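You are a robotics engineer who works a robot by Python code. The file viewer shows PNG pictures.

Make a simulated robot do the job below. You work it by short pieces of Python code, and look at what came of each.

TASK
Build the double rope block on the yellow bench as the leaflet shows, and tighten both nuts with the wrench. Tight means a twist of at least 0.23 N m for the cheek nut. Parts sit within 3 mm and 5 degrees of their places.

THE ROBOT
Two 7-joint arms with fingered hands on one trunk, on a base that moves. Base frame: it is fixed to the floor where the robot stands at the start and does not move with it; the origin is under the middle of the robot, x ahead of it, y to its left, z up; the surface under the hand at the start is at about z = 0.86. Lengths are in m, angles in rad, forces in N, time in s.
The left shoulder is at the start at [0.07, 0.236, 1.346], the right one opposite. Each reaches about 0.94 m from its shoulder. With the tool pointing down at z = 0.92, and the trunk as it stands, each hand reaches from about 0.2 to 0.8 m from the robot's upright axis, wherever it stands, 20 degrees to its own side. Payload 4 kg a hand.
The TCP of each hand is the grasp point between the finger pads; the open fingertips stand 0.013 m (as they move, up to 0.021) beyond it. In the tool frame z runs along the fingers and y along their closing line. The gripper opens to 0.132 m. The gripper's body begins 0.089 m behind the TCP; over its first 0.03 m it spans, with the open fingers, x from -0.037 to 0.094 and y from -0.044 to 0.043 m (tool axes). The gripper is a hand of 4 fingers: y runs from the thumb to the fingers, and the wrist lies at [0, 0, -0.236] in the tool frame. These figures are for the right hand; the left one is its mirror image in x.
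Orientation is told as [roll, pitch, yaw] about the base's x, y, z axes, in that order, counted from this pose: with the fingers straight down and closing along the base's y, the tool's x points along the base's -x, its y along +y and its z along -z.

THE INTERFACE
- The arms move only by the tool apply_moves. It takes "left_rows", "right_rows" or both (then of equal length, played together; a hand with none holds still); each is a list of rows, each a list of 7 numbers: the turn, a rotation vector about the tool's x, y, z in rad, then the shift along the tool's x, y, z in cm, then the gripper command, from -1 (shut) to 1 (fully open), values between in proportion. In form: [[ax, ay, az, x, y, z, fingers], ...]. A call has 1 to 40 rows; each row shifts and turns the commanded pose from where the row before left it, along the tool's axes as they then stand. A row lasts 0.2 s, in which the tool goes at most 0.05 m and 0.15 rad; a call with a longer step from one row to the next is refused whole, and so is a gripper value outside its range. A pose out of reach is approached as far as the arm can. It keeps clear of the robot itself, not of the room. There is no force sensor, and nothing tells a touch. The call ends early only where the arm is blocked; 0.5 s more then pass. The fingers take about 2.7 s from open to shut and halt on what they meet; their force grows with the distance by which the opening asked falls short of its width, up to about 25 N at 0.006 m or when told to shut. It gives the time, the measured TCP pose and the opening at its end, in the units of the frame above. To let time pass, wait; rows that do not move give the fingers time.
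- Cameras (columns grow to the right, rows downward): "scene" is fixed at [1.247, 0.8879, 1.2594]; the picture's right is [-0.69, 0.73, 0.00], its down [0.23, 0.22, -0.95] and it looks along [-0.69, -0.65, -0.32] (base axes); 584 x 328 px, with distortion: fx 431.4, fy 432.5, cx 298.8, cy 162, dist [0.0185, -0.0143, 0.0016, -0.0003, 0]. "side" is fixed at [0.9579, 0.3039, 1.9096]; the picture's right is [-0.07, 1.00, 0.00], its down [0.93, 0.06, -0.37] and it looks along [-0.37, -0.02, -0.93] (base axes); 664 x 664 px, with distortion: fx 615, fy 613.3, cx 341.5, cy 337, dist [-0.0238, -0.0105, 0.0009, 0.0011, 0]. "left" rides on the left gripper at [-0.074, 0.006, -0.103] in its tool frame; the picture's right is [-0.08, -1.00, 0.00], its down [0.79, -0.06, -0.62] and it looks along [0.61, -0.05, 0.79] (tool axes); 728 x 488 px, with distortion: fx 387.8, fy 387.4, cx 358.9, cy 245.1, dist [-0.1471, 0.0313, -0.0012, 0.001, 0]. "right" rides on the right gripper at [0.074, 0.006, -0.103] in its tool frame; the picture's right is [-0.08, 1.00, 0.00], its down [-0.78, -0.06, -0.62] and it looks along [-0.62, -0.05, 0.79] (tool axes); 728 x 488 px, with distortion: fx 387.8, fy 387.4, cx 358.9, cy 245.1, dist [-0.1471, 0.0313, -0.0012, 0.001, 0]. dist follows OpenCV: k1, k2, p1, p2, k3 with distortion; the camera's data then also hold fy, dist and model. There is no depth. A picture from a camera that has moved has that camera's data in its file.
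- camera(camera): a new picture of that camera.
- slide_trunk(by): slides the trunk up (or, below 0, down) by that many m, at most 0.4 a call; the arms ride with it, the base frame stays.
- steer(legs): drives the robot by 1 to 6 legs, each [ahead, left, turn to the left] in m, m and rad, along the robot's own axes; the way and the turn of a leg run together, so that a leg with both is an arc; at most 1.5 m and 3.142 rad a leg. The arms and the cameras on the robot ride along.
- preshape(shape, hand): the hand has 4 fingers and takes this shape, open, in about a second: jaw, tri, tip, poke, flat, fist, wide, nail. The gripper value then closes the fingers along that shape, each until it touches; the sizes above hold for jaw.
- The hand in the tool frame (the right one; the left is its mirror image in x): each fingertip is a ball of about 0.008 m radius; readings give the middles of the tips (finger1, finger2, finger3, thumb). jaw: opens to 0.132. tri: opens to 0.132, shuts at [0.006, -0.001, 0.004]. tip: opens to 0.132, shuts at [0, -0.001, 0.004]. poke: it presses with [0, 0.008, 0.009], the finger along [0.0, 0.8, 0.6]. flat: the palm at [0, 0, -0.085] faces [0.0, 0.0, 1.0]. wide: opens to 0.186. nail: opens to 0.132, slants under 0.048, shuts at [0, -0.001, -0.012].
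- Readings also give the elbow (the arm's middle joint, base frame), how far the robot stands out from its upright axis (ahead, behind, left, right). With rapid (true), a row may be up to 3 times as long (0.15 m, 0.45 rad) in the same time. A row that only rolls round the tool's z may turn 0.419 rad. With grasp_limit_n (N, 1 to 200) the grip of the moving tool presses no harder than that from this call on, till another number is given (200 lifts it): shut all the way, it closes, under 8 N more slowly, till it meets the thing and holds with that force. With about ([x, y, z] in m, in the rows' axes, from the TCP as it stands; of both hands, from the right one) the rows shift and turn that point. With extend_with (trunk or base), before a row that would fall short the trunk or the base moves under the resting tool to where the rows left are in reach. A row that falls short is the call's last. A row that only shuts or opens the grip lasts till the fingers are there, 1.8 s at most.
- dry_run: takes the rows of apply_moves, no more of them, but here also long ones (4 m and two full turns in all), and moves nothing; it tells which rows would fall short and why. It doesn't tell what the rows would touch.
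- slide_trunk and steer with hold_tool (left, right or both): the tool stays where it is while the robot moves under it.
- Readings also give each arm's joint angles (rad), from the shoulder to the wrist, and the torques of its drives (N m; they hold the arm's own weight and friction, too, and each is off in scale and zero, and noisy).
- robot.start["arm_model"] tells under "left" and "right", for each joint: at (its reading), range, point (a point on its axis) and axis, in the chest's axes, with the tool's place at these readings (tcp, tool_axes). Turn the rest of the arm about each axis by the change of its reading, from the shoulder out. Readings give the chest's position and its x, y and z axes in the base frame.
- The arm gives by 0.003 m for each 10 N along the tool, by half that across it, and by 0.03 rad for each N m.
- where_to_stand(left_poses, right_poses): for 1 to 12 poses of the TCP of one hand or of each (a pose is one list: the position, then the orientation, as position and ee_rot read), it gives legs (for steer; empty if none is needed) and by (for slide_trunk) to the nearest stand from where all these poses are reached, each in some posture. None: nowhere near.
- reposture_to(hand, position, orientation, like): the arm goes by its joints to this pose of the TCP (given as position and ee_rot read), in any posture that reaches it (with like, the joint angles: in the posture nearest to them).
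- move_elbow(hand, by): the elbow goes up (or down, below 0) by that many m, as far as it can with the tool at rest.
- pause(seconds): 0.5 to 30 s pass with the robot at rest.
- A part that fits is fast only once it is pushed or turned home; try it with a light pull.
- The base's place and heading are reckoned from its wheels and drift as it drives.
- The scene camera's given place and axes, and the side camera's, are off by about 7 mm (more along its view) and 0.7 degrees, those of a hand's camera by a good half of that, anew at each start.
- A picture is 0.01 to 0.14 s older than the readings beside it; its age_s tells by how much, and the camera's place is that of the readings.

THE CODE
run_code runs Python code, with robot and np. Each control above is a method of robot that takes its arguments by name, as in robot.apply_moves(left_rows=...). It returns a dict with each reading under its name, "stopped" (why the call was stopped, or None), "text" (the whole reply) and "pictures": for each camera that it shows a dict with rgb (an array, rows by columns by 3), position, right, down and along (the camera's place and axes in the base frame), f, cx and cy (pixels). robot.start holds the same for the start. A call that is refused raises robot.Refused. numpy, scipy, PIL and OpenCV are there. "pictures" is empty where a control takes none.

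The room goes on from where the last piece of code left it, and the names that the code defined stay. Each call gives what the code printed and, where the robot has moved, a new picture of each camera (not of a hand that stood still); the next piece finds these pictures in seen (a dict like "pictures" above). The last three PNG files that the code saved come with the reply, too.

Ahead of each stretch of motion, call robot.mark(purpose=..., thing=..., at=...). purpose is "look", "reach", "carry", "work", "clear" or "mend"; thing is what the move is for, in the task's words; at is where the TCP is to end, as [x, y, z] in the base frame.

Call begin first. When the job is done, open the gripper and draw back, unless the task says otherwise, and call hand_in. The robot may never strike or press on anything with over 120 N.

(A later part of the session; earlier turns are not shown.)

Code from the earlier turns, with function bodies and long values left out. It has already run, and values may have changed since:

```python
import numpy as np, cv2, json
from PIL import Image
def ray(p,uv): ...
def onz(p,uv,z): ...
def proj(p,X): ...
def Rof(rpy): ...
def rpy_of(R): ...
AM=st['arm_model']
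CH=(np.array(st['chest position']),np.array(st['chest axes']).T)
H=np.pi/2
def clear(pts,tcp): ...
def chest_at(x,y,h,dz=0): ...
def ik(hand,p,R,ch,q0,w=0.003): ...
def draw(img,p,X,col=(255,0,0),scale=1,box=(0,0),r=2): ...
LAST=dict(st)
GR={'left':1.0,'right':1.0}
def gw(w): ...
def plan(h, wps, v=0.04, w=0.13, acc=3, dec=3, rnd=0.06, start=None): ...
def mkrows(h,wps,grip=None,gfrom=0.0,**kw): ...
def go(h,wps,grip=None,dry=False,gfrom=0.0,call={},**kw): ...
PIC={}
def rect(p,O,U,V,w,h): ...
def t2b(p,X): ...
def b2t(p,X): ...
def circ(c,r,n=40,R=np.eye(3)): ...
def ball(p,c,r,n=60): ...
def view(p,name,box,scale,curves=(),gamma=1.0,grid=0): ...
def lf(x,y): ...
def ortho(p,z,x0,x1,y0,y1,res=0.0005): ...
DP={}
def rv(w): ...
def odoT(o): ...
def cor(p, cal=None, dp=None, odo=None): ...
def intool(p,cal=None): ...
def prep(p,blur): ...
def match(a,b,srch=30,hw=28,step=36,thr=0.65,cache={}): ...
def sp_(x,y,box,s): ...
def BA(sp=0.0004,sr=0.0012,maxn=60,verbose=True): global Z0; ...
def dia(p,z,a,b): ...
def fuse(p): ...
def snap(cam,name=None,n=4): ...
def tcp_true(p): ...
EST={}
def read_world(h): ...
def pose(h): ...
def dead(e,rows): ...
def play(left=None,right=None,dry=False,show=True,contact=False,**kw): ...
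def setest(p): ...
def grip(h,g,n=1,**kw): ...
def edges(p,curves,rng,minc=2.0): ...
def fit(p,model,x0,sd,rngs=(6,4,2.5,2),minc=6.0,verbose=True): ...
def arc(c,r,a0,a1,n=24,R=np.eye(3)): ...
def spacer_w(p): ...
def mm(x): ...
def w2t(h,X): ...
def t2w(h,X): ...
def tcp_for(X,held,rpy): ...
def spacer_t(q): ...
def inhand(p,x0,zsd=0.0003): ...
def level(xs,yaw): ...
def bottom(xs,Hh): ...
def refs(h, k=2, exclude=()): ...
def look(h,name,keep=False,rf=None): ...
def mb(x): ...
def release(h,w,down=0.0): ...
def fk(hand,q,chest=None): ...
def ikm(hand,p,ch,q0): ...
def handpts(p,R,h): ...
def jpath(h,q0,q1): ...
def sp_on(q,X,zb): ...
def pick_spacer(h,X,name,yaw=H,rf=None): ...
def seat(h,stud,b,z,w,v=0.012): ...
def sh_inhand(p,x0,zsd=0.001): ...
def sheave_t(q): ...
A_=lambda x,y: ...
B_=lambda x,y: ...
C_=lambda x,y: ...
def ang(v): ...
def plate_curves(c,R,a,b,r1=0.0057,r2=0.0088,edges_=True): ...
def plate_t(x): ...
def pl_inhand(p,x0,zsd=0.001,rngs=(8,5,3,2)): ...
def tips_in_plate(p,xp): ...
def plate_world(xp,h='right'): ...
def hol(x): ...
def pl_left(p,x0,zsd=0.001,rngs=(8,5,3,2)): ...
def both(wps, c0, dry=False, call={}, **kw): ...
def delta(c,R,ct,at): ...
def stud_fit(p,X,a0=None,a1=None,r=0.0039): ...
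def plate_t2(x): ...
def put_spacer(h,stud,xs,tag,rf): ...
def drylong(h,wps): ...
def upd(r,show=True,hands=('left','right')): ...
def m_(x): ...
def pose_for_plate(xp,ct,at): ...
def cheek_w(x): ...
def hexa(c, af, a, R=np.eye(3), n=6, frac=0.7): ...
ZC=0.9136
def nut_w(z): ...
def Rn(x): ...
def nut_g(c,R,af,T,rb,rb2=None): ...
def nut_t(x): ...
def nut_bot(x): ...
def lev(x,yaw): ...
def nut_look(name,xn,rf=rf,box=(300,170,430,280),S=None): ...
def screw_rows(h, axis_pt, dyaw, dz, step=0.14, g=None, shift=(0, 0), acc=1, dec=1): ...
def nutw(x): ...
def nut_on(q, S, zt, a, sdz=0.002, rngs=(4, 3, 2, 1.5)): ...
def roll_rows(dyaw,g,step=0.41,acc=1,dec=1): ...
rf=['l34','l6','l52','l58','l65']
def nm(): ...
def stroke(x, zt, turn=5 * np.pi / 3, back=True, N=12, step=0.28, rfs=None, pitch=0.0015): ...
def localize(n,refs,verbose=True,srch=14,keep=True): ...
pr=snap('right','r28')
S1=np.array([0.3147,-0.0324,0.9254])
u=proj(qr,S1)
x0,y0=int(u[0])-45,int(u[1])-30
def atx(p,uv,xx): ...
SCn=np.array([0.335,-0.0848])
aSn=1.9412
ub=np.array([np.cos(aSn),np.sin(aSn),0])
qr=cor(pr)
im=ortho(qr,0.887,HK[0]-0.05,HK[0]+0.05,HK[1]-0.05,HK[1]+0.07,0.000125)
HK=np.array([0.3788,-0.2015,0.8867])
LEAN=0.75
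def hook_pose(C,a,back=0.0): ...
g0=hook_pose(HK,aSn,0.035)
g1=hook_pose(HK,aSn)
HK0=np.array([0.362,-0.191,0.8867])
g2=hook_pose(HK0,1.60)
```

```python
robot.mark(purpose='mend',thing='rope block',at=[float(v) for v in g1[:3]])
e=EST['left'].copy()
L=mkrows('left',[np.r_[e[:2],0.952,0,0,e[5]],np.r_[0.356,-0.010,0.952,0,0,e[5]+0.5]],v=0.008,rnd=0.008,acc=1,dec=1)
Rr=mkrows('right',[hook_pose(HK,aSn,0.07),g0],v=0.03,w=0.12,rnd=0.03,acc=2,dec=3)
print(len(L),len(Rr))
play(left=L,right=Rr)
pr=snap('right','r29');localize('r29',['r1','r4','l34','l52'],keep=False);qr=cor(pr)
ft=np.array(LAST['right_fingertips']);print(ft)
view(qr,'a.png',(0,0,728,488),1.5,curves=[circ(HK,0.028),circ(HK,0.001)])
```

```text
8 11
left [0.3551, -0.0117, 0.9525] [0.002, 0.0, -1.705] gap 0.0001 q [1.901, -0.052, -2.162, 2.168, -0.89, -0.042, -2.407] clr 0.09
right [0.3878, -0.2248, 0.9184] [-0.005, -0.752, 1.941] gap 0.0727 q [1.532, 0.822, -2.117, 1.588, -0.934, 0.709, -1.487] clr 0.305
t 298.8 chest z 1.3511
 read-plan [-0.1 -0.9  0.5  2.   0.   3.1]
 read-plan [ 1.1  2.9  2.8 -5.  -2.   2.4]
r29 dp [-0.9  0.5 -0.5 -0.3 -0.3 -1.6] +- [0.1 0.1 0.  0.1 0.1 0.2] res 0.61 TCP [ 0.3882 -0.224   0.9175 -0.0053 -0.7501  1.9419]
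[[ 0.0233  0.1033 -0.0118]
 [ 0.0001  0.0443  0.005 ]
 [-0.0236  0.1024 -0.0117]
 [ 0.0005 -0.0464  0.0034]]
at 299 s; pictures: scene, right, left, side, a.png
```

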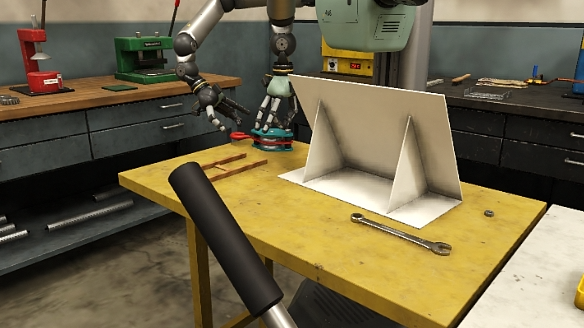

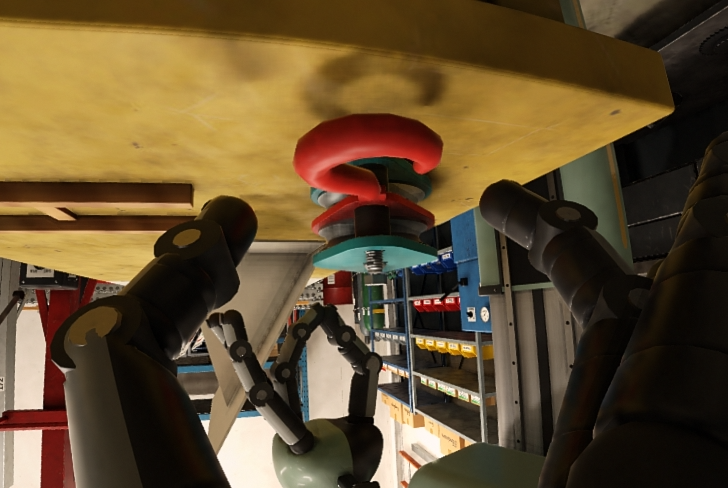

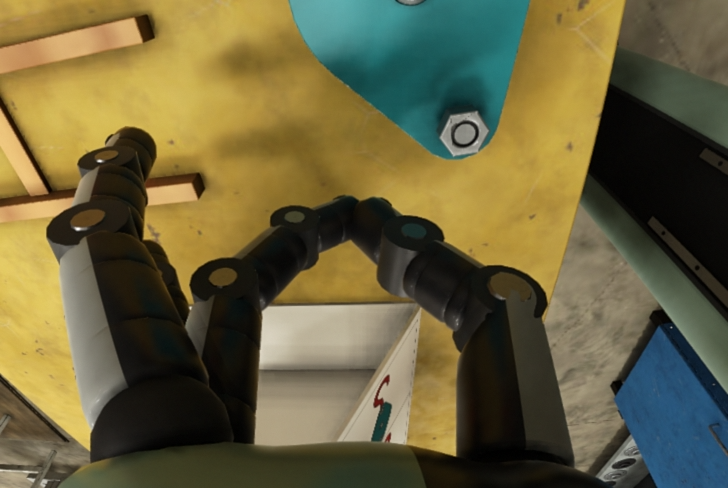

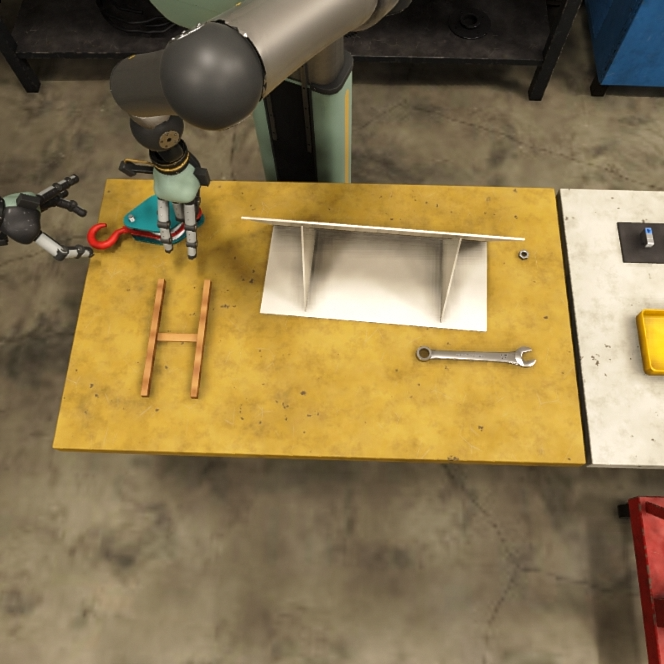

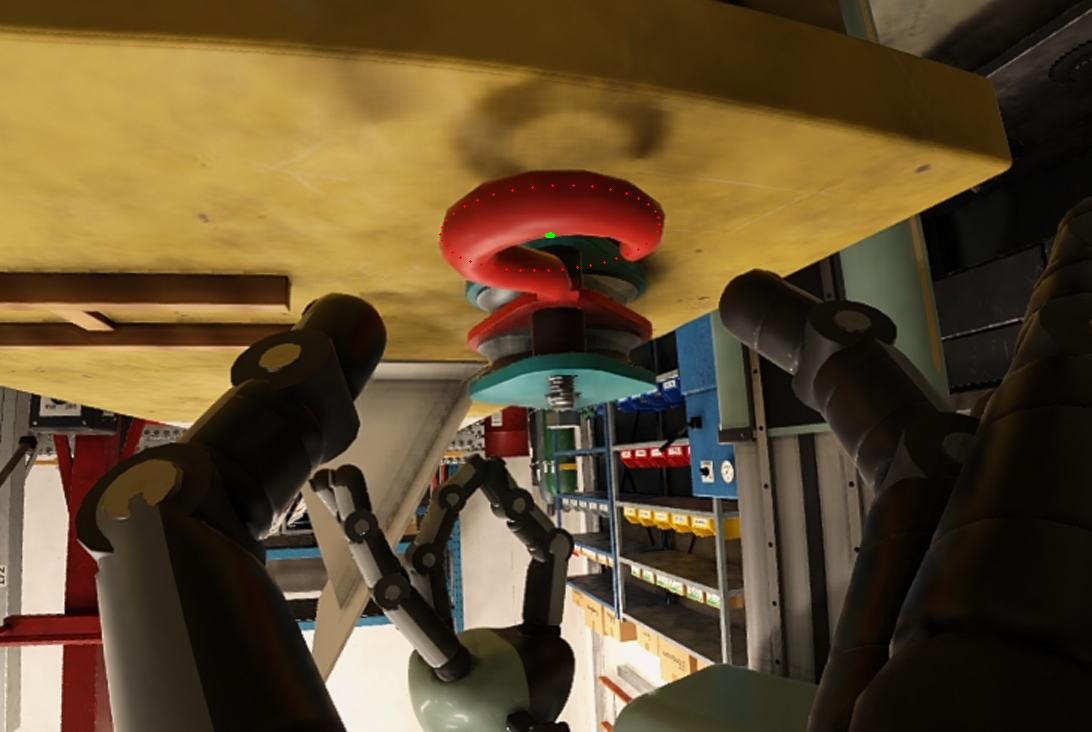

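```python
go('right',[g1],v=0.014,acc=1,dec=2)
pr=snap('right','r30');localize('r30',['r1','r4','l34','l52','r29'],keep=False);qr=cor(pr)
print(w2t('right',HK))
im0=view(qr,None,(180,120,560,340),2.5,curves=[circ(HK,0.028),circ(HK,0.001)],gamma=0.7)
b=w2t('right',HK)
if np.linalg.norm(b-[0,-0.0005,0.0045])<0.002:
    play(right=[[0]*6+[-1.0]]*4,grasp_limit_n=18)
    print(LAST['right_fingertips'])
    pr=snap('right','r31');localize('r31',['r1','r4','l34','l52','r29'],keep=False);qr=cor(pr)
    im1=view(qr,None,(180,120,560,340),2.5,curves=[circ(HK,0.028),circ(HK,0.001)],gamma=0.7)
    im0=np.vstack([im0,im1])
Image.fromarray(im0).save('a.png')
```

```text
right [0.378, -0.205, 0.8901] [0.008, -0.748, 1.929] gap 0.0727 q [1.464, 0.799, -2.107, 1.593, -0.888, 0.654, -1.459] clr 0.286
t 300.0 chest z 1.3511
 read-plan [-0.1  0.4  0.1  8.   2.  -9.6]
r30 dp [-0.5 -0.   0.5 -0.2  0.1  0.4] +- [0.1 0.1 0.  0.1 0.1 0.2] res 1.25 TCP [ 0.3792 -0.2052  0.8904  0.0081 -0.7483  1.9334]
[-0.0002 -0.001   0.0051]
right [0.3782, -0.2052, 0.8902] [0.006, -0.75, 1.931] gap 0.0522 q [1.464, 0.799, -2.107, 1.595, -0.888, 0.654, -1.461] clr 0.286
t 301.7 chest z 1.3511
 read-plan [ 0.4  0.9 -0.2 -2.1 -1.7  0.3]
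[[0.023, 0.0915, -0.0035], [-0.0001, 0.0326, 0.0055], [-0.0232, 0.0923, -0.003], [0.0007, -0.0371, 0.0026]]
r31 dp [-0.6  0.2  0.5 -0.7  0.1  0.5] +- [0.  0.  0.  0.1 0.1 0.1] res 1.24 TCP [ 0.3793 -0.2053  0.8904  0.007  -0.7487  1.9346]
at 302 s; pictures: scene, right, side, a.png
```

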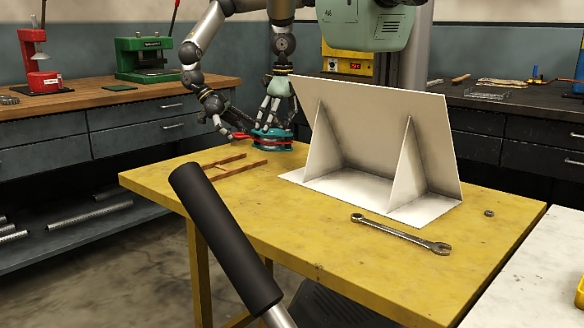

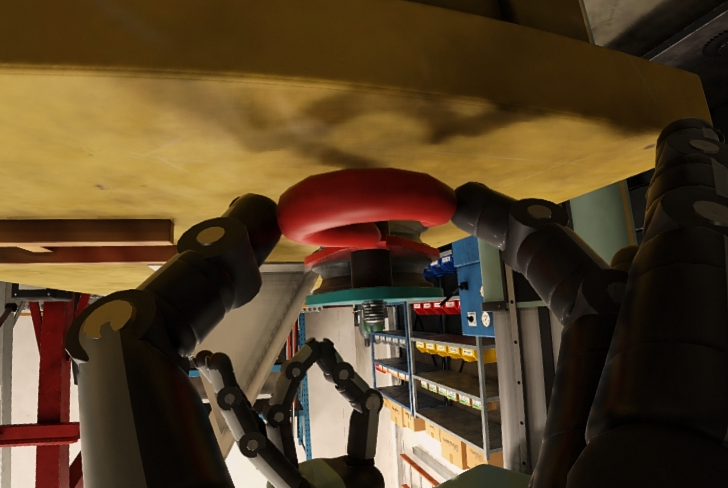

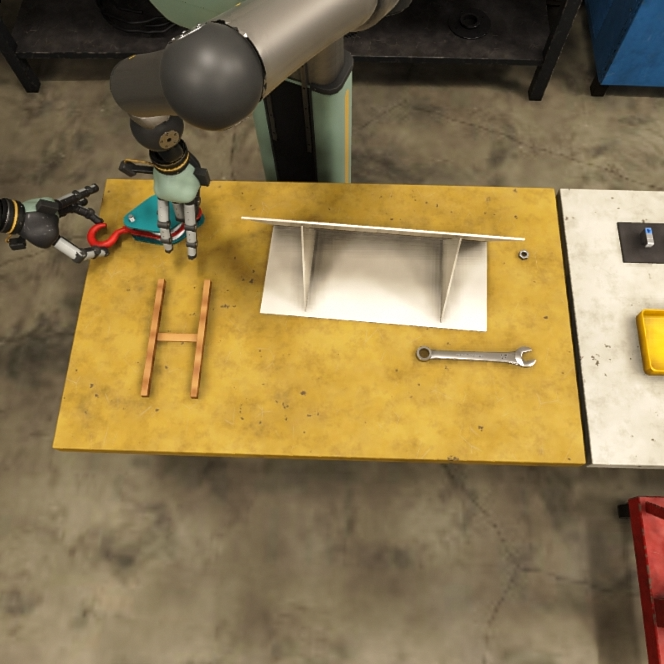

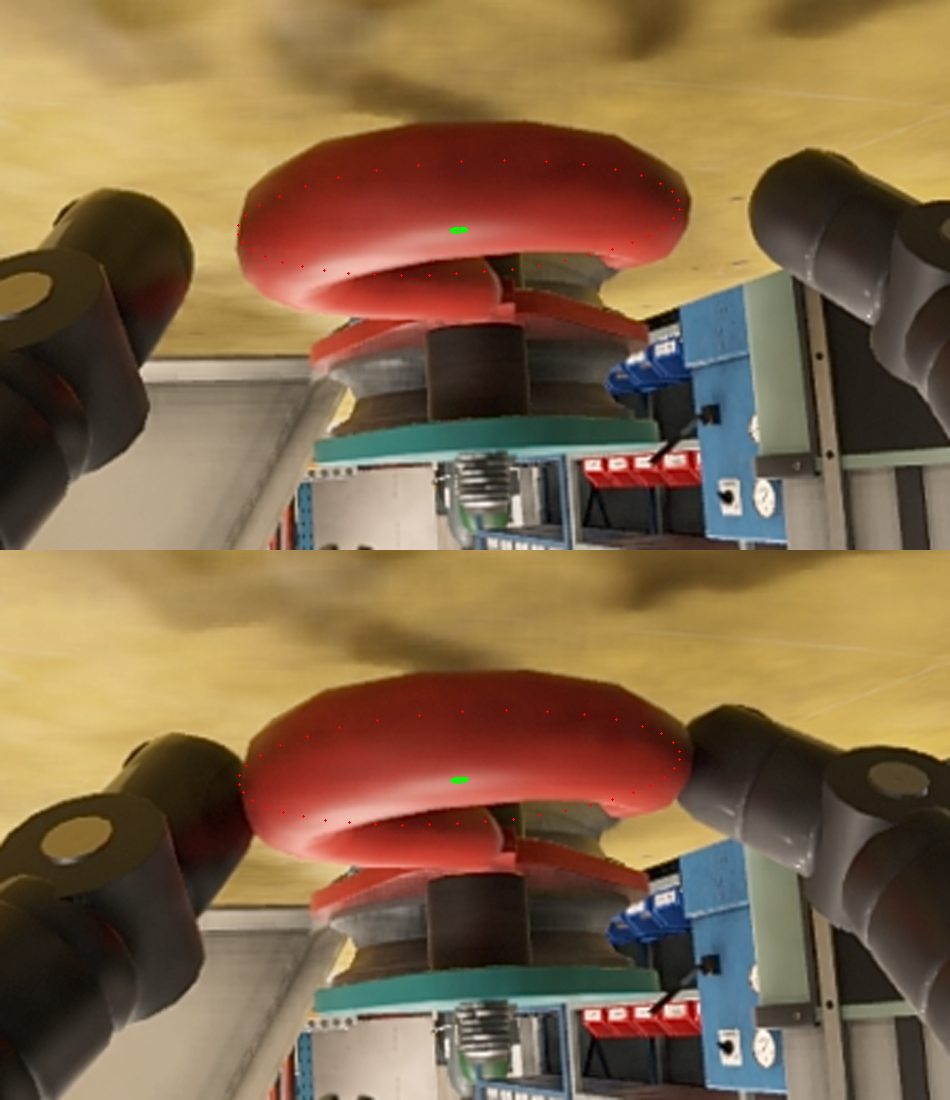

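```python
upd(robot.preshape(shape='jaw',hand='left'),hands=('left',));GR['left']=1.0
robot.mark(purpose='mend',thing='rope block',at=[0.3616,-0.194,0.89])
e=EST['right'].copy();Rz=rv([0,0,1.60-aSn])
g2=np.r_[HK0+Rz@(e[:3]-HK),rpy_of(Rz@Rof(e[3:]))];g2[2]=e[2];print(g2)
Rr=mkrows('right',[g2],v=0.004,w=0.035,acc=2,dec=2)
L=roll_rows(2.95-EST['left'][5],gw(0.029));print(len(L),len(Rr))
play(left=L,right=Rr)
p=look('left',nm(),rf=rf);q=cor(p)
print(LAST['left_fingertips'],LAST['right_fingertips'])
pr=snap('right','r32')
view(q,'a.png',(250,100,480,300),5,gamma=0.7,grid=20)
```

```text
left [0.3551, -0.0117, 0.9525] [0.002, 0.0, -1.705] gap 0.1316 q [1.901, -0.052, -2.162, 2.168, -0.89, -0.042, -2.407] clr 0.09
t 302.6 chest z 1.3511
[ 0.3612 -0.1947  0.8904  0.007  -0.7487  1.5934]
13 12
left [0.355, -0.0113, 0.952] [-0.005, -0.001, 2.954] gap 0.0292 q [1.658, 0.077, -1.939, 2.145, -1.22, -0.12, 2.176] clr 0.09
right [0.362, -0.1962, 0.8928] [0.006, -0.752, 1.594] gap 0.0482 q [1.389, 1.04, -2.035, 1.829, -0.703, 0.459, -1.161] clr 0.276
t 305.7 chest z 1.3477
 read-plan [-0.1 -0.1 -0.2 -5.  -1.8  6.6]
 read-plan [ 2.1 -0.7  2.4 -1.  -3.3  3.2]
l74 dp [-0.1 -0.3 -0.5 -1.1 -0.2  0.3] +- [0.  0.  0.1 0.1 0.1 0.1] res 0.6 TCP [ 0.3556 -0.0102  0.9519 -0.0035  0.0002  2.9561]
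[[-0.0233, 0.0225, 0.0044], [-0.0006, 0.0217, 0.005], [0.0225, 0.0229, 0.0062], [-0.0008, -0.0236, 0.0039]] [[0.0234, 0.095, -0.0046], [-0.0008, 0.031, 0.0039], [-0.023, 0.0915, -0.0038], [0.0, -0.0331, 0.0031]]
at 306 s; pictures: scene, right, left, side, a.png
```

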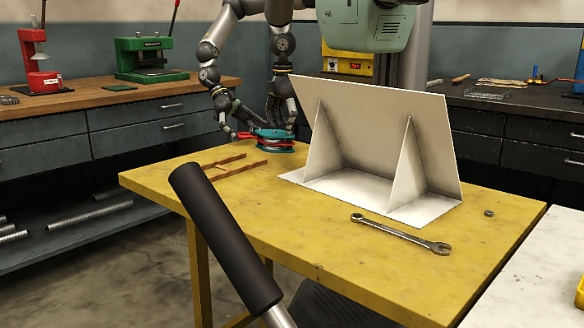

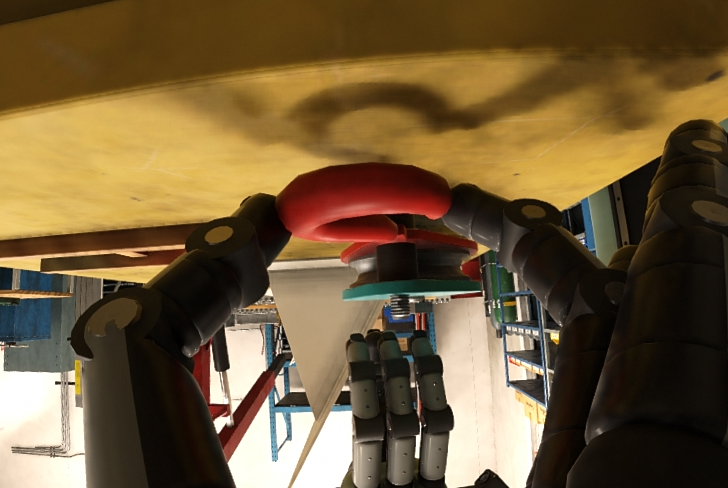

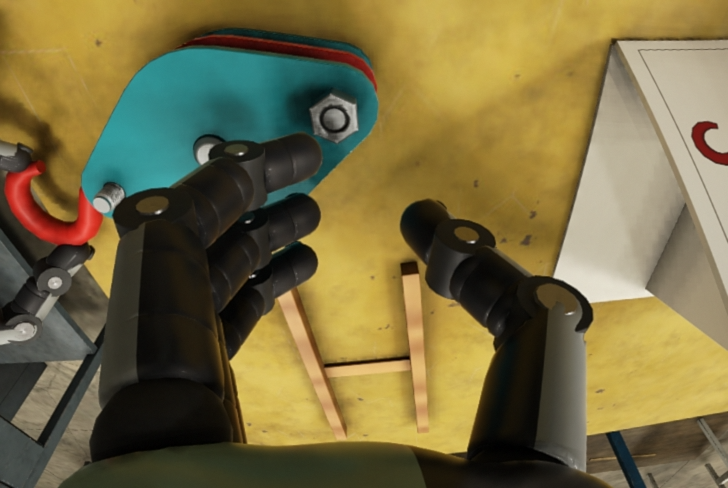

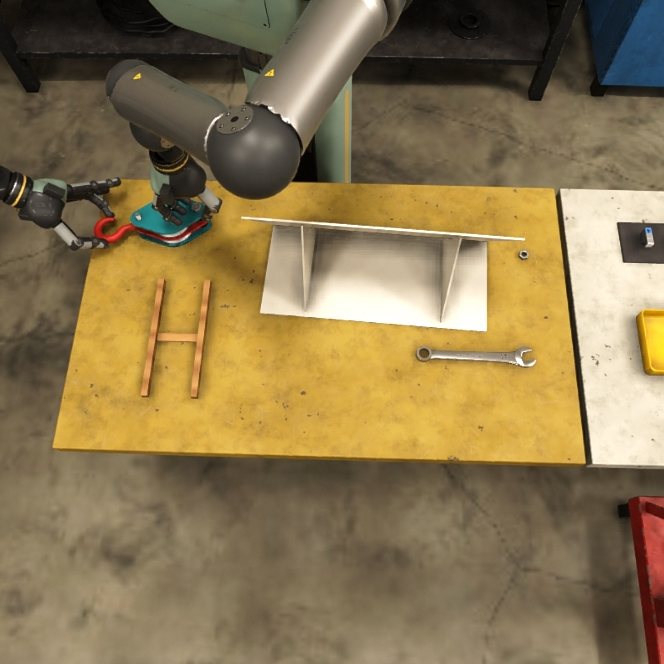

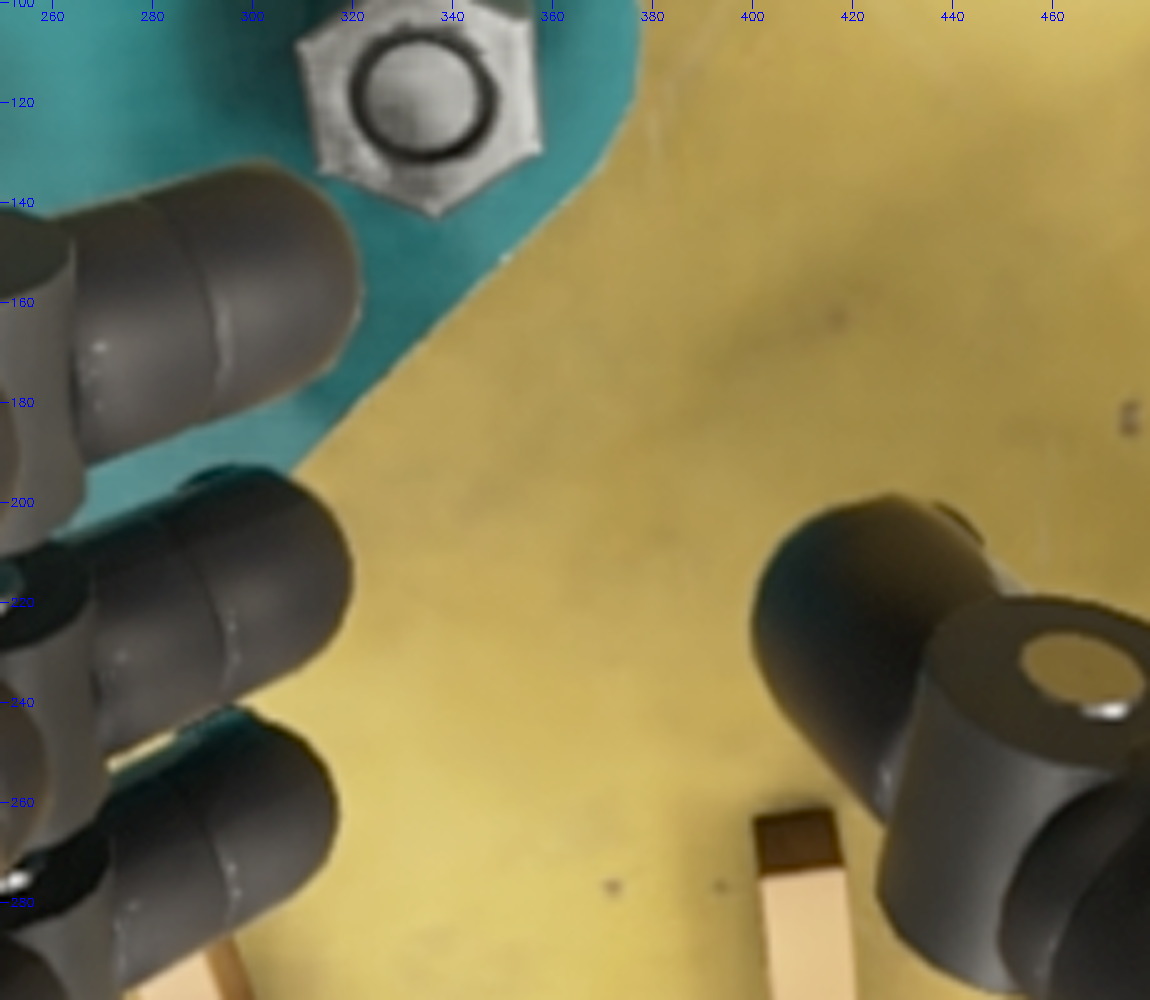

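```python
Sg=np.ravel(onz(q,np.array([[334.,119.]]),0.9254));Ag=np.ravel(onz(q,np.array([[102.,204.]]),0.9254));print(Sg,Ag)
x,cv=nut_on(q,Sg,0.9254,0.5)
b=stud_fit(p,Ag,r=0.004)
S1=np.r_[x[:2],0.9254];S2=np.r_[b[:2],0.9254];aS=np.arctan2(*(S1-S2)[1::-1]);print(S1,S2,aS,np.linalg.norm(S1-S2))
SC=(S1+S2)/2;HK=np.r_[SC[:2],0.8867]-0.1248*np.array([np.cos(aS),np.sin(aS),0]);print(HK,w2t('right',HK))
localize('r32',['r1','r4','l34','l52','r29'],keep=False);qr=cor(pr);print(w2t('right',HK))
im1=view(qr,None,(200,120,560,340),3,curves=[circ(HK,0.028),circ(HK,0.001),circ(np.r_[S2[:2],ZC],0.0057),circ(S2,0.0041)],gamma=0.6)
im0=view(q,None,(0,120,180,300),6,curves=[circ(HK,0.028),circ(HK,0.001)],gamma=0.7)
Image.fromarray(im1).save('a.png');Image.fromarray(im0).save('b.png')
```

```text
[ 0.3254 -0.0161  0.9254] [ 0.3489 -0.125   0.9254]
fit [ 0.3255 -0.0162  0.9245  0.503 ] +- [0.0001 0.     0.0002 0.0236] n 63 res px 0.29
fit [ 0.3494 -0.126   0.004 ] +- [0.0001 0.0001 0.0001] n 33 res px 0.33
[ 0.3255 -0.0162  0.9254] [ 0.3494 -0.126   0.9254] 1.7856609977385975 0.11235595952002589
[ 0.3641 -0.193   0.8867] [ 0.0017 -0.0021  0.0047]
r32 dp [-0.3  0.4 -0.1 -0.   0.4  0.7] +- [0.1 0.  0.  0.1 0.1 0.3] res 0.54 TCP [ 0.3632 -0.1962  0.8921  0.0054 -0.7523  1.5984]
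[ 0.0014 -0.001   0.0061]
at 306 s; pictures: a.png, b.png
```

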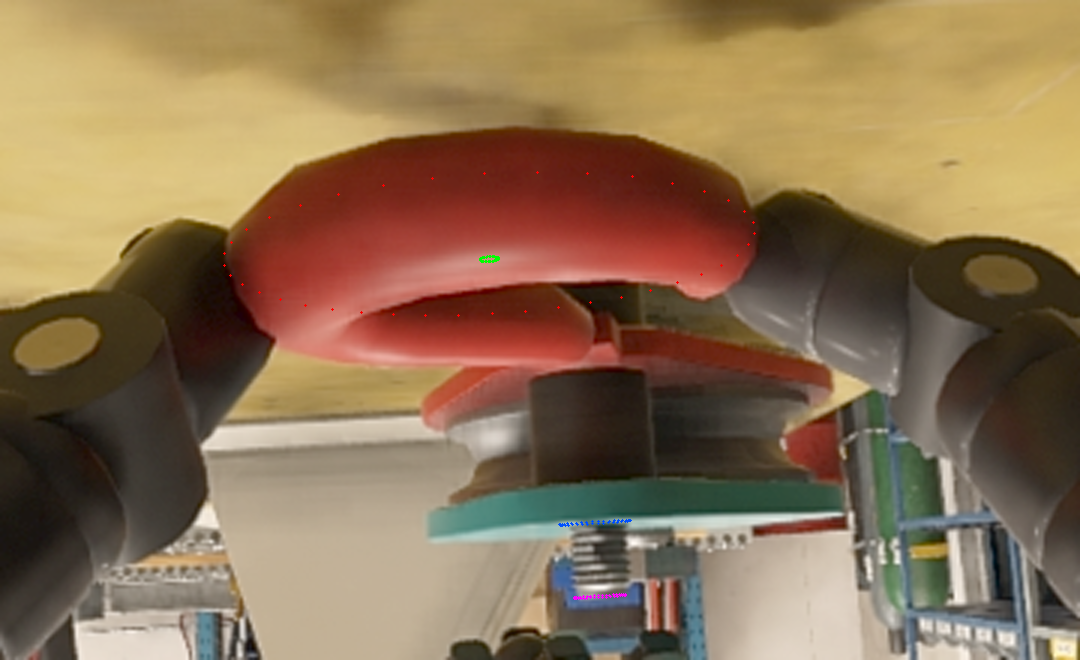

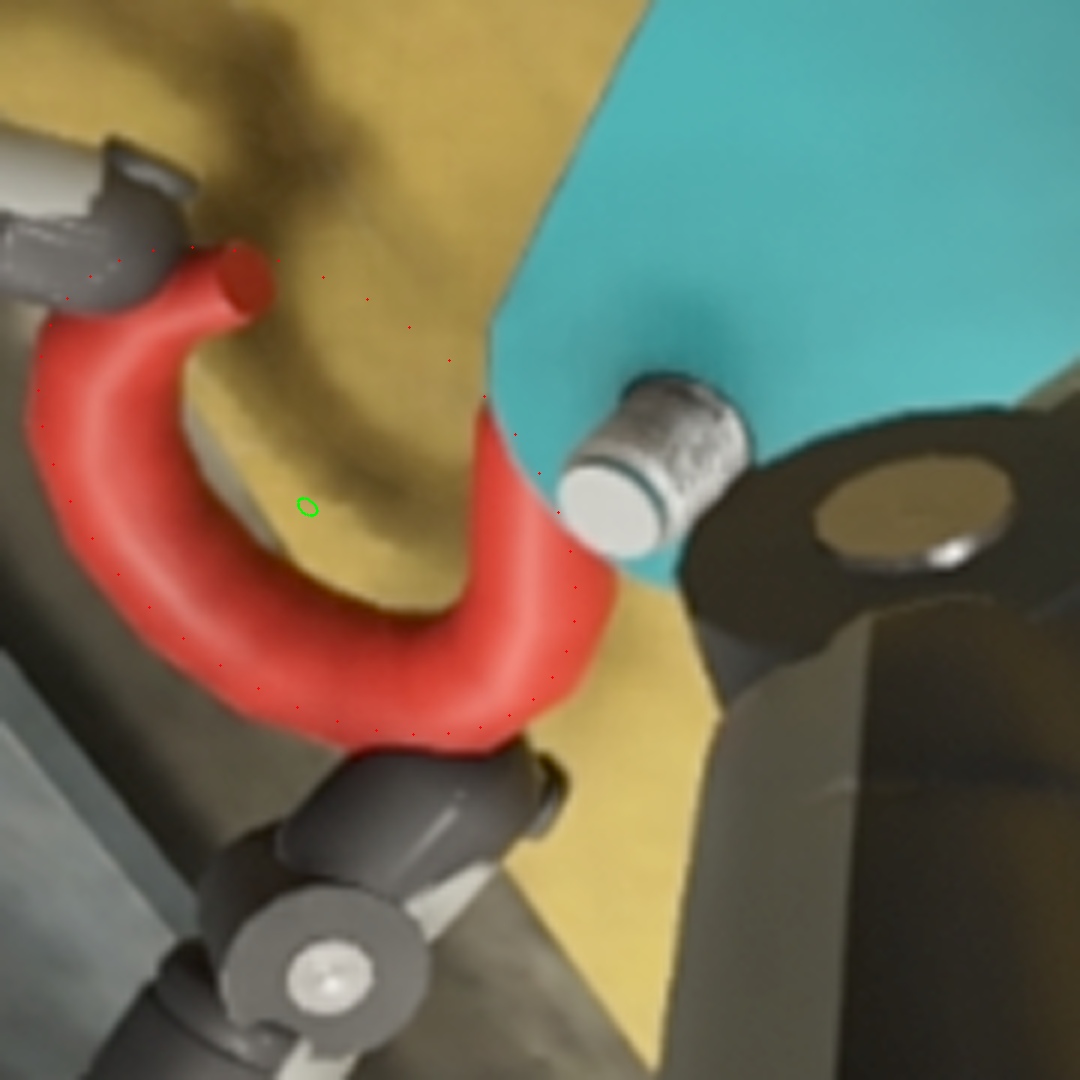

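```python
robot.mark(purpose='work',thing='cheek nut',at=[0.3255,-0.0162,0.9285])
yw=x[3]-H+4*np.pi/3
L=mkrows('left',[np.r_[S1[:2],0.946,0,0,yw],np.r_[S1[:2],0.9295,0,0,yw]],v=0.012,rnd=0.008,acc=1,dec=2)
er=EST['right'].copy()
Rr=mkrows('right',[er-[0,0,0.0014,0,0,0]],v=0.001,acc=0,dec=0)
play(left=L,right=Rr)
p=look('left',nm(),rf=rf);q=cor(p)
x,cv=nut_on(q,S1,0.9245,x[3]);print(w2t('left',x[:3]),LAST['left_fingertips'])
im0=view(q,None,(270,130,460,290),5,gamma=0.7,curves=cv)
pr=snap('right','r33');qr=cor(pr,dp=DP['r32'])
im1=view(qr,None,(360,260,480,360),8,gamma=0.6)[::-1,::-1]
Image.fromarray(np.hstack([im0,im1])).save('a.png')
```

```text
left [0.3258, -0.0173, 0.9299] [0.001, 0.001, 3.113] gap 0.029 q [1.585, 0.002, -1.955, 2.126, -1.23, -0.19, 2.395] clr 0.098
right [0.3616, -0.1962, 0.8927] [0.002, -0.755, 1.593] gap 0.0463 q [1.386, 1.042, -2.033, 1.829, -0.7, 0.459, -1.161] clr 0.275
t 307.4 chest z 1.3478
 read-plan [ 1.2 -0.4  0.4  1.   1.  -5.3]
 read-plan [-0.2  0.8  2.  -3.4 -2.7 -2.8]
l75 dp [-0.6 -1.1 -0.7 -0.6  0.3  0.6] +- [0.  0.  0.1 0.1 0.2 0.1] res 0.59 TCP [ 0.3255 -0.0172  0.9297  0.0021 -0.0005  3.1156]
fit [ 0.3255 -0.0162  0.9252  0.4832] +- [0.0001 0.     0.0002 0.0197] n 72 res px 0.35
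[ 0.     -0.0011  0.0044] [[-0.0233, 0.0225, 0.0044], [-0.0006, 0.0217, 0.005], [0.0225, 0.0229, 0.0062], [-0.0008, -0.0236, 0.0039]]
at 307 s; pictures: scene, left, side, a.png
```

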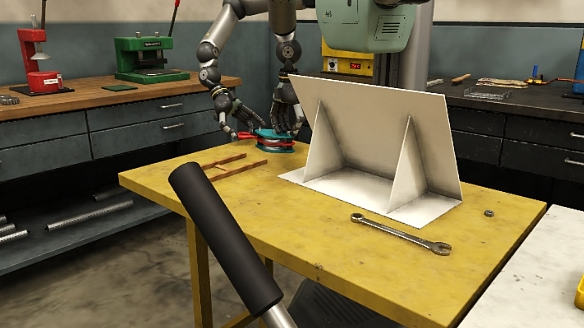

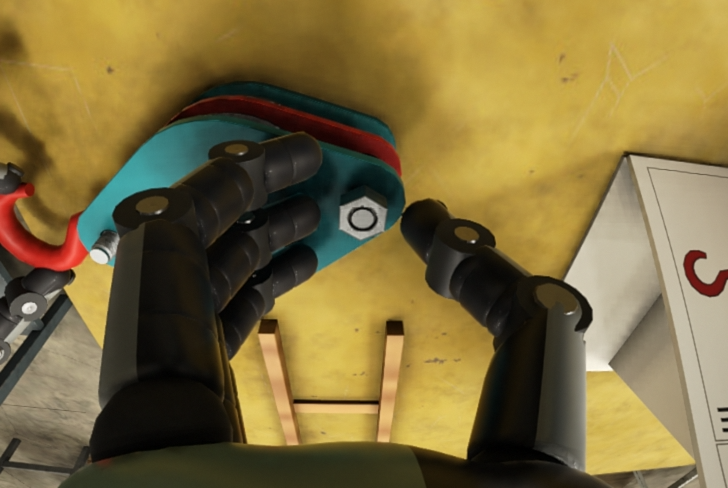

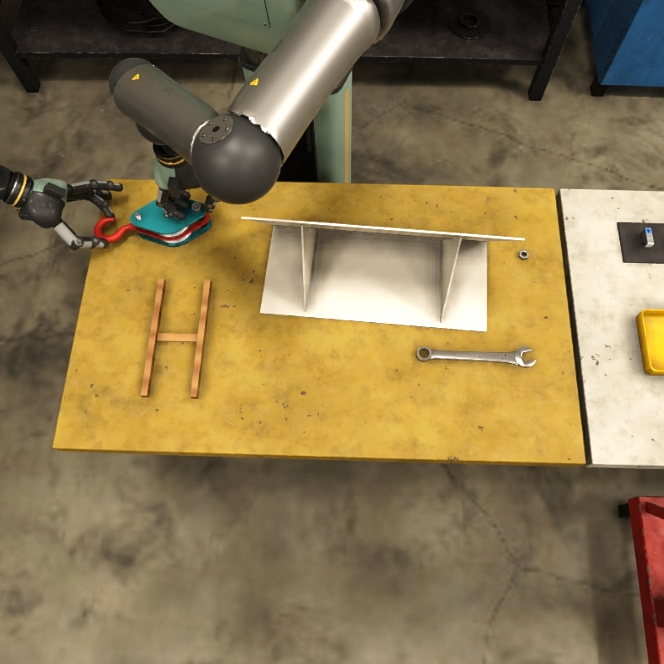

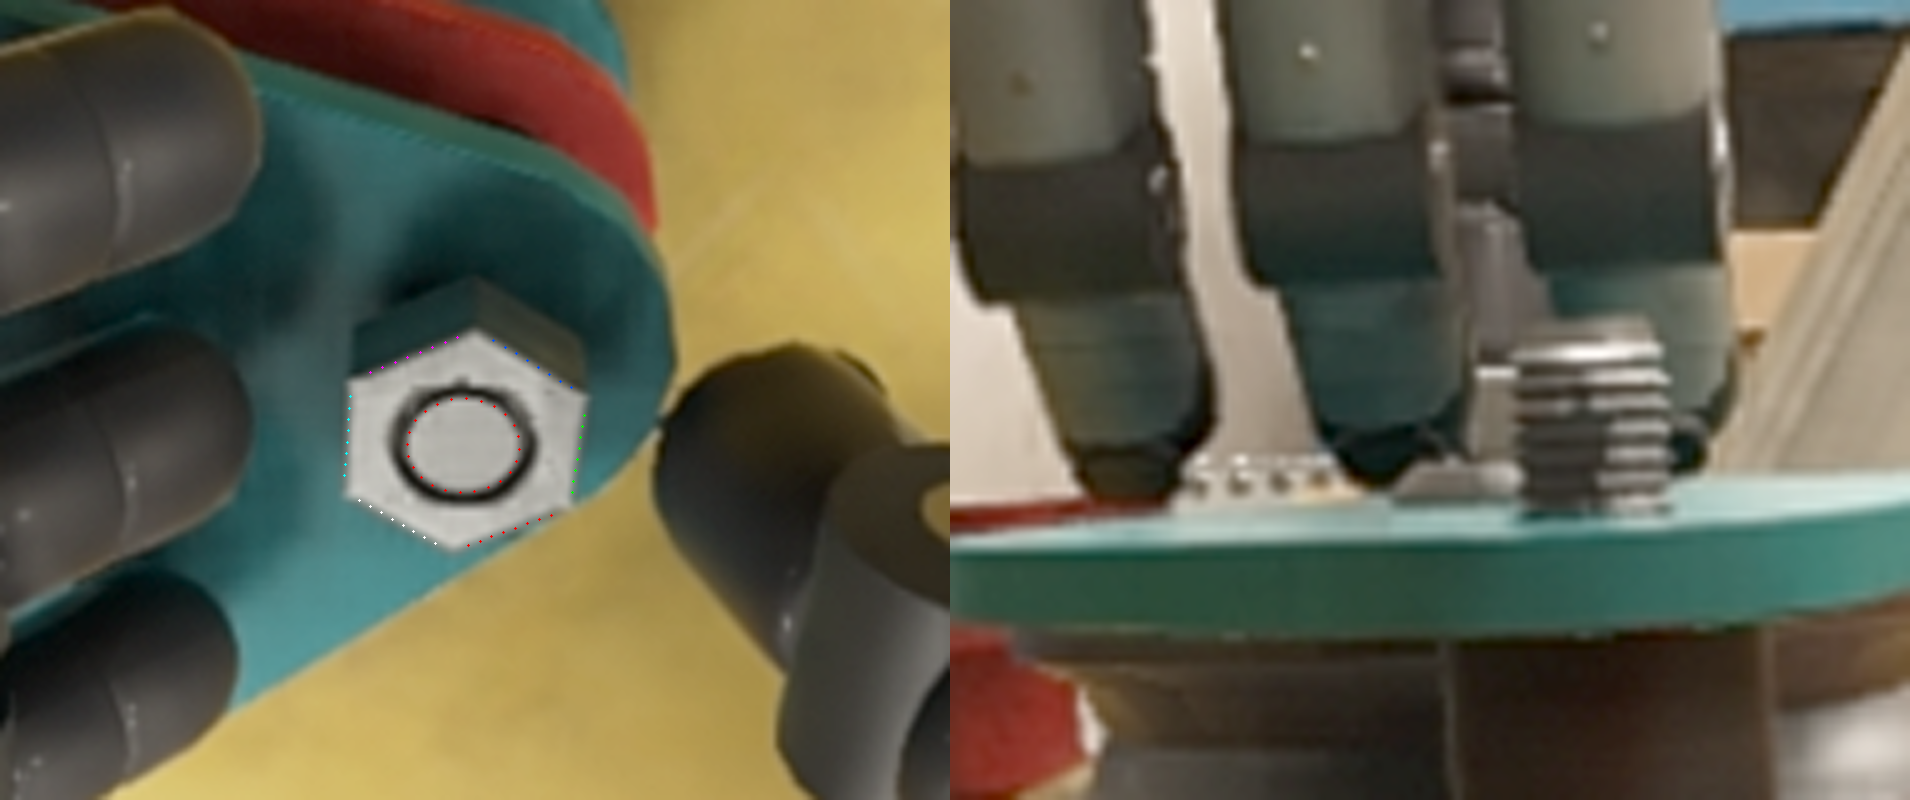

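```python
ims=[view(intool(PIC[n]),None,(220,150,540,270),4,gamma=0.55,grid=20) for n in('r31','r32','r33')]
Image.fromarray(np.vstack(ims)).save('a.png')
print(LAST['right_fingertips'],LAST['right_joint torques'])
view(q,'b.png',(0,150,120,340),5,gamma=0.6)
```

```text
[[0.0236, 0.0817, 0.0013], [0.0002, 0.0303, 0.0037], [-0.0235, 0.0814, 0.0021], [0.0, -0.0331, 0.0031]] [14.52, 0.83, 3.88, 1.56, 0.06, 0.08, -0.21]
at 307 s; pictures: a.png, b.png
```

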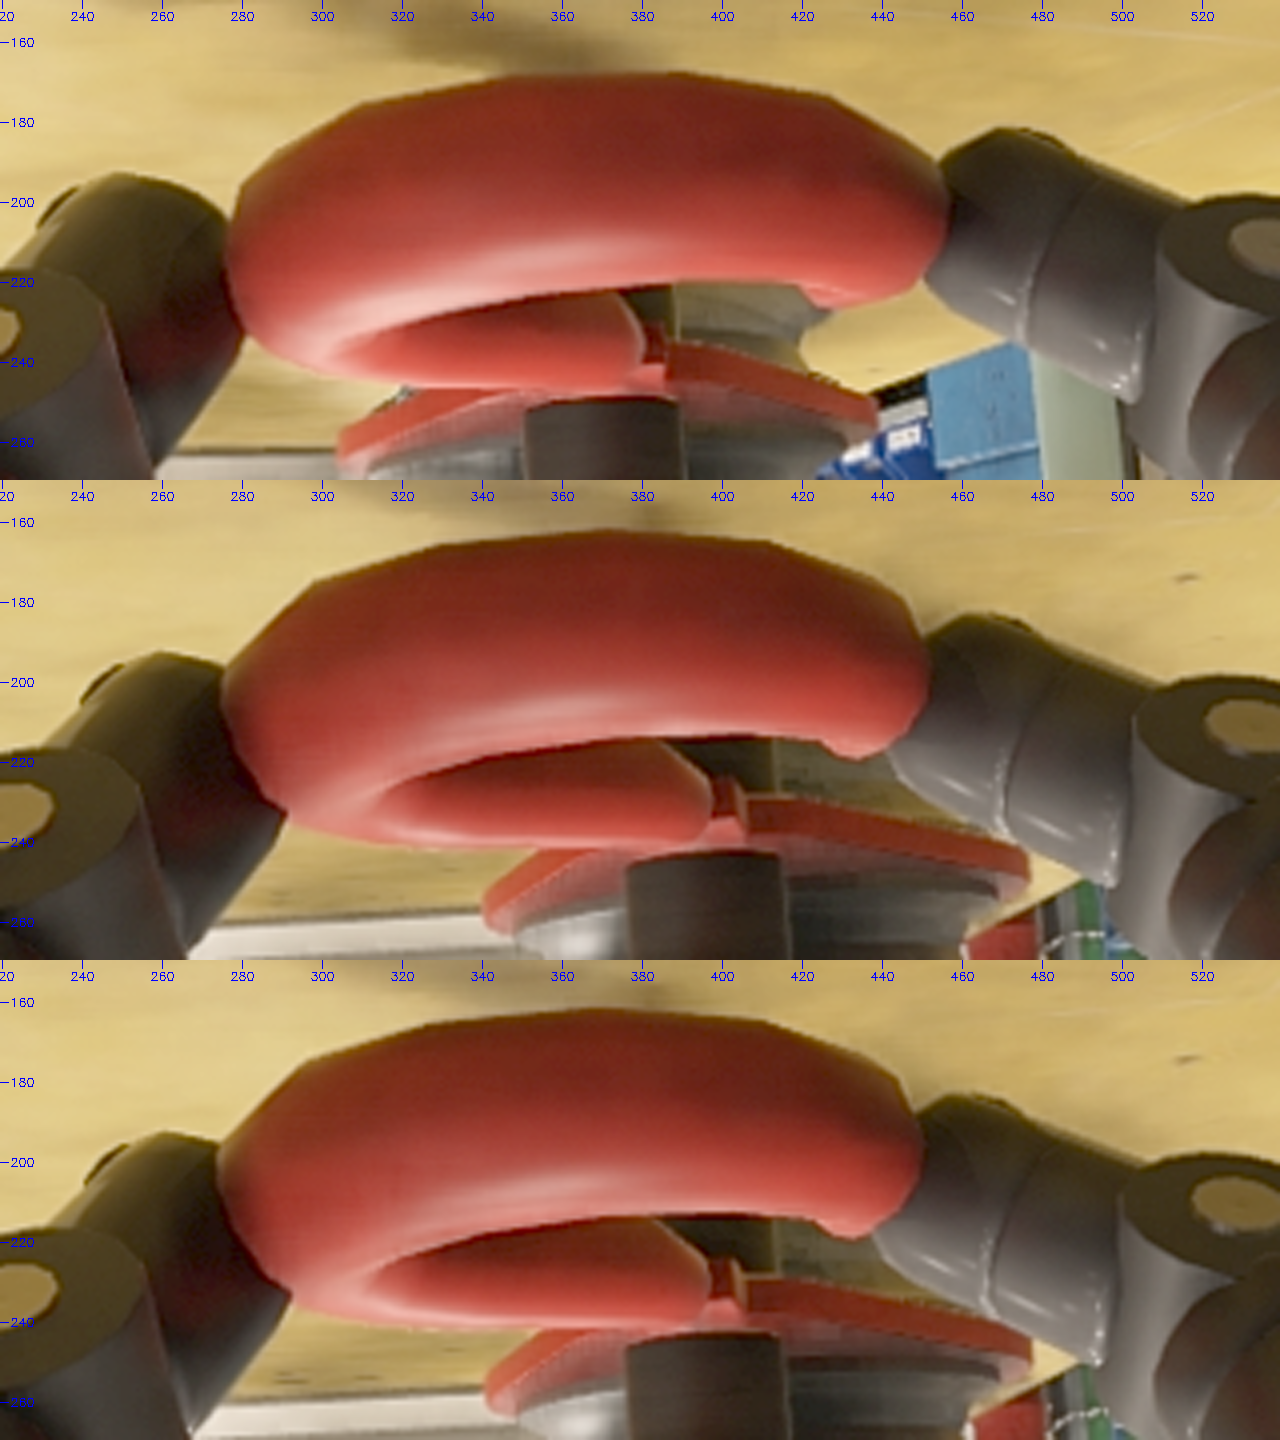

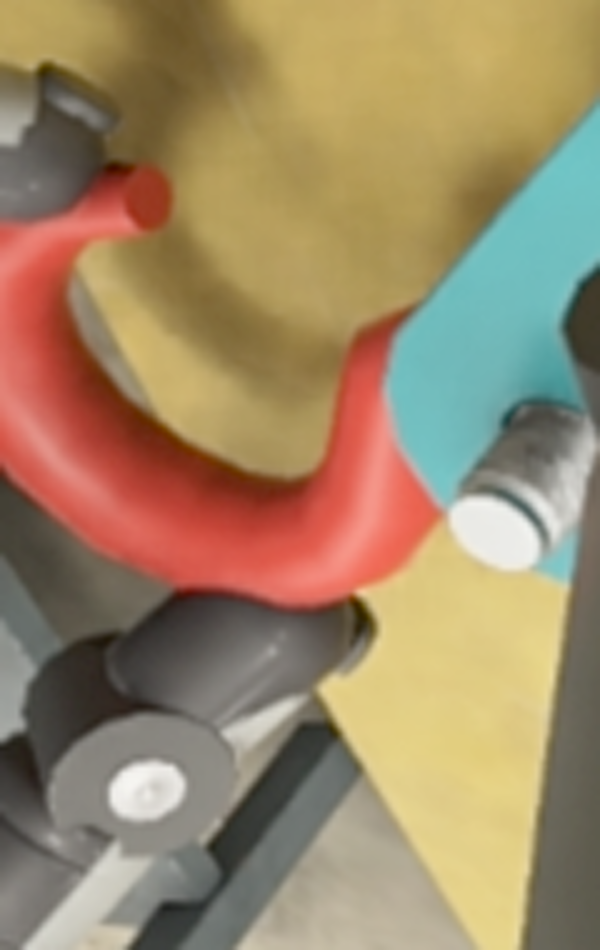

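```python
def side_view(name,S,w=60,sc=6):
    pr=snap('right',name);qr=cor(pr,dp=DP['r32']);u=proj(qr,S).astype(int)
    return np.ascontiguousarray(view(qr,None,(u[0]-w,u[1]-30,u[0]+w,u[1]+50),sc,gamma=0.6)[::-1,::-1])
def chk(x,turn,pitch=0.0015,rfs=None):
    p=look('left',nm(),rf=rfs or rf);q=cor(p);S=np.r_[x[:2],0.9254]
    y,cv=nut_on(q,S,x[2]-pitch*turn/2/np.pi,x[3]-turn);b=w2t('left',y[:3]);lag=(y[3]-EST['left'][5]+H+np.pi/6)%(np.pi/3)-np.pi/6
    print('gap',LAST['left_finger_gap'],'in hand',b,'lag',round(lag,3),'q7',LAST['left_joint angles'][6],'tq',LAST['left_joint torques'][6],LAST['left_fingertips'])
    im=np.hstack([view(q,None,(270,150,450,270),4,gamma=0.7,curves=cv),side_view('tmp',S)])
    ok=abs(LAST['left_finger_gap']-0.0142)<0.0035 and np.linalg.norm(b[:2])<0.0025 and abs(lag)<0.15
    return ok,y,im
play(left=[[0,0,0.015,0,-0.08,0.07,GR['left']]]+[[0]*6+[-1.0]]*4,show=False,grasp_limit_n=12)
ok,x,im0=chk(x,0)
ims=[im0]
if ok:
    play(left=roll_rows(-2.6,-1.0,step=0.22),show=False)
    ok,x,im=chk(x,2.6);ims.append(im)
Image.fromarray(np.vstack(ims)).save('a.png');print(ok)
```

```text
l76 dp [-0.2 -0.7 -1.  -1.1 -0.1  0.1] +- [0.  0.1 0.1 0.1 0.2 0.1] res 0.6 TCP [ 0.326  -0.0154  0.9291  0.0025  0.0027  3.1003]
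fit [ 0.3254 -0.0162  0.9255  0.4845] +- [0.0001 0.0001 0.0001 0.0205] n 59 res px 0.3
gap 0.0091 in hand [-0.0007  0.0008  0.0036] lag 0.002 q7 2.391 tq -0.08 [[-0.0229, 0.0053, 0.0028], [-0.0001, 0.0166, 0.0055], [0.0226, 0.0002, 0.0035], [0.0, -0.0149, 0.0029]]
False
at 310 s; pictures: scene, left, side, a.png
```

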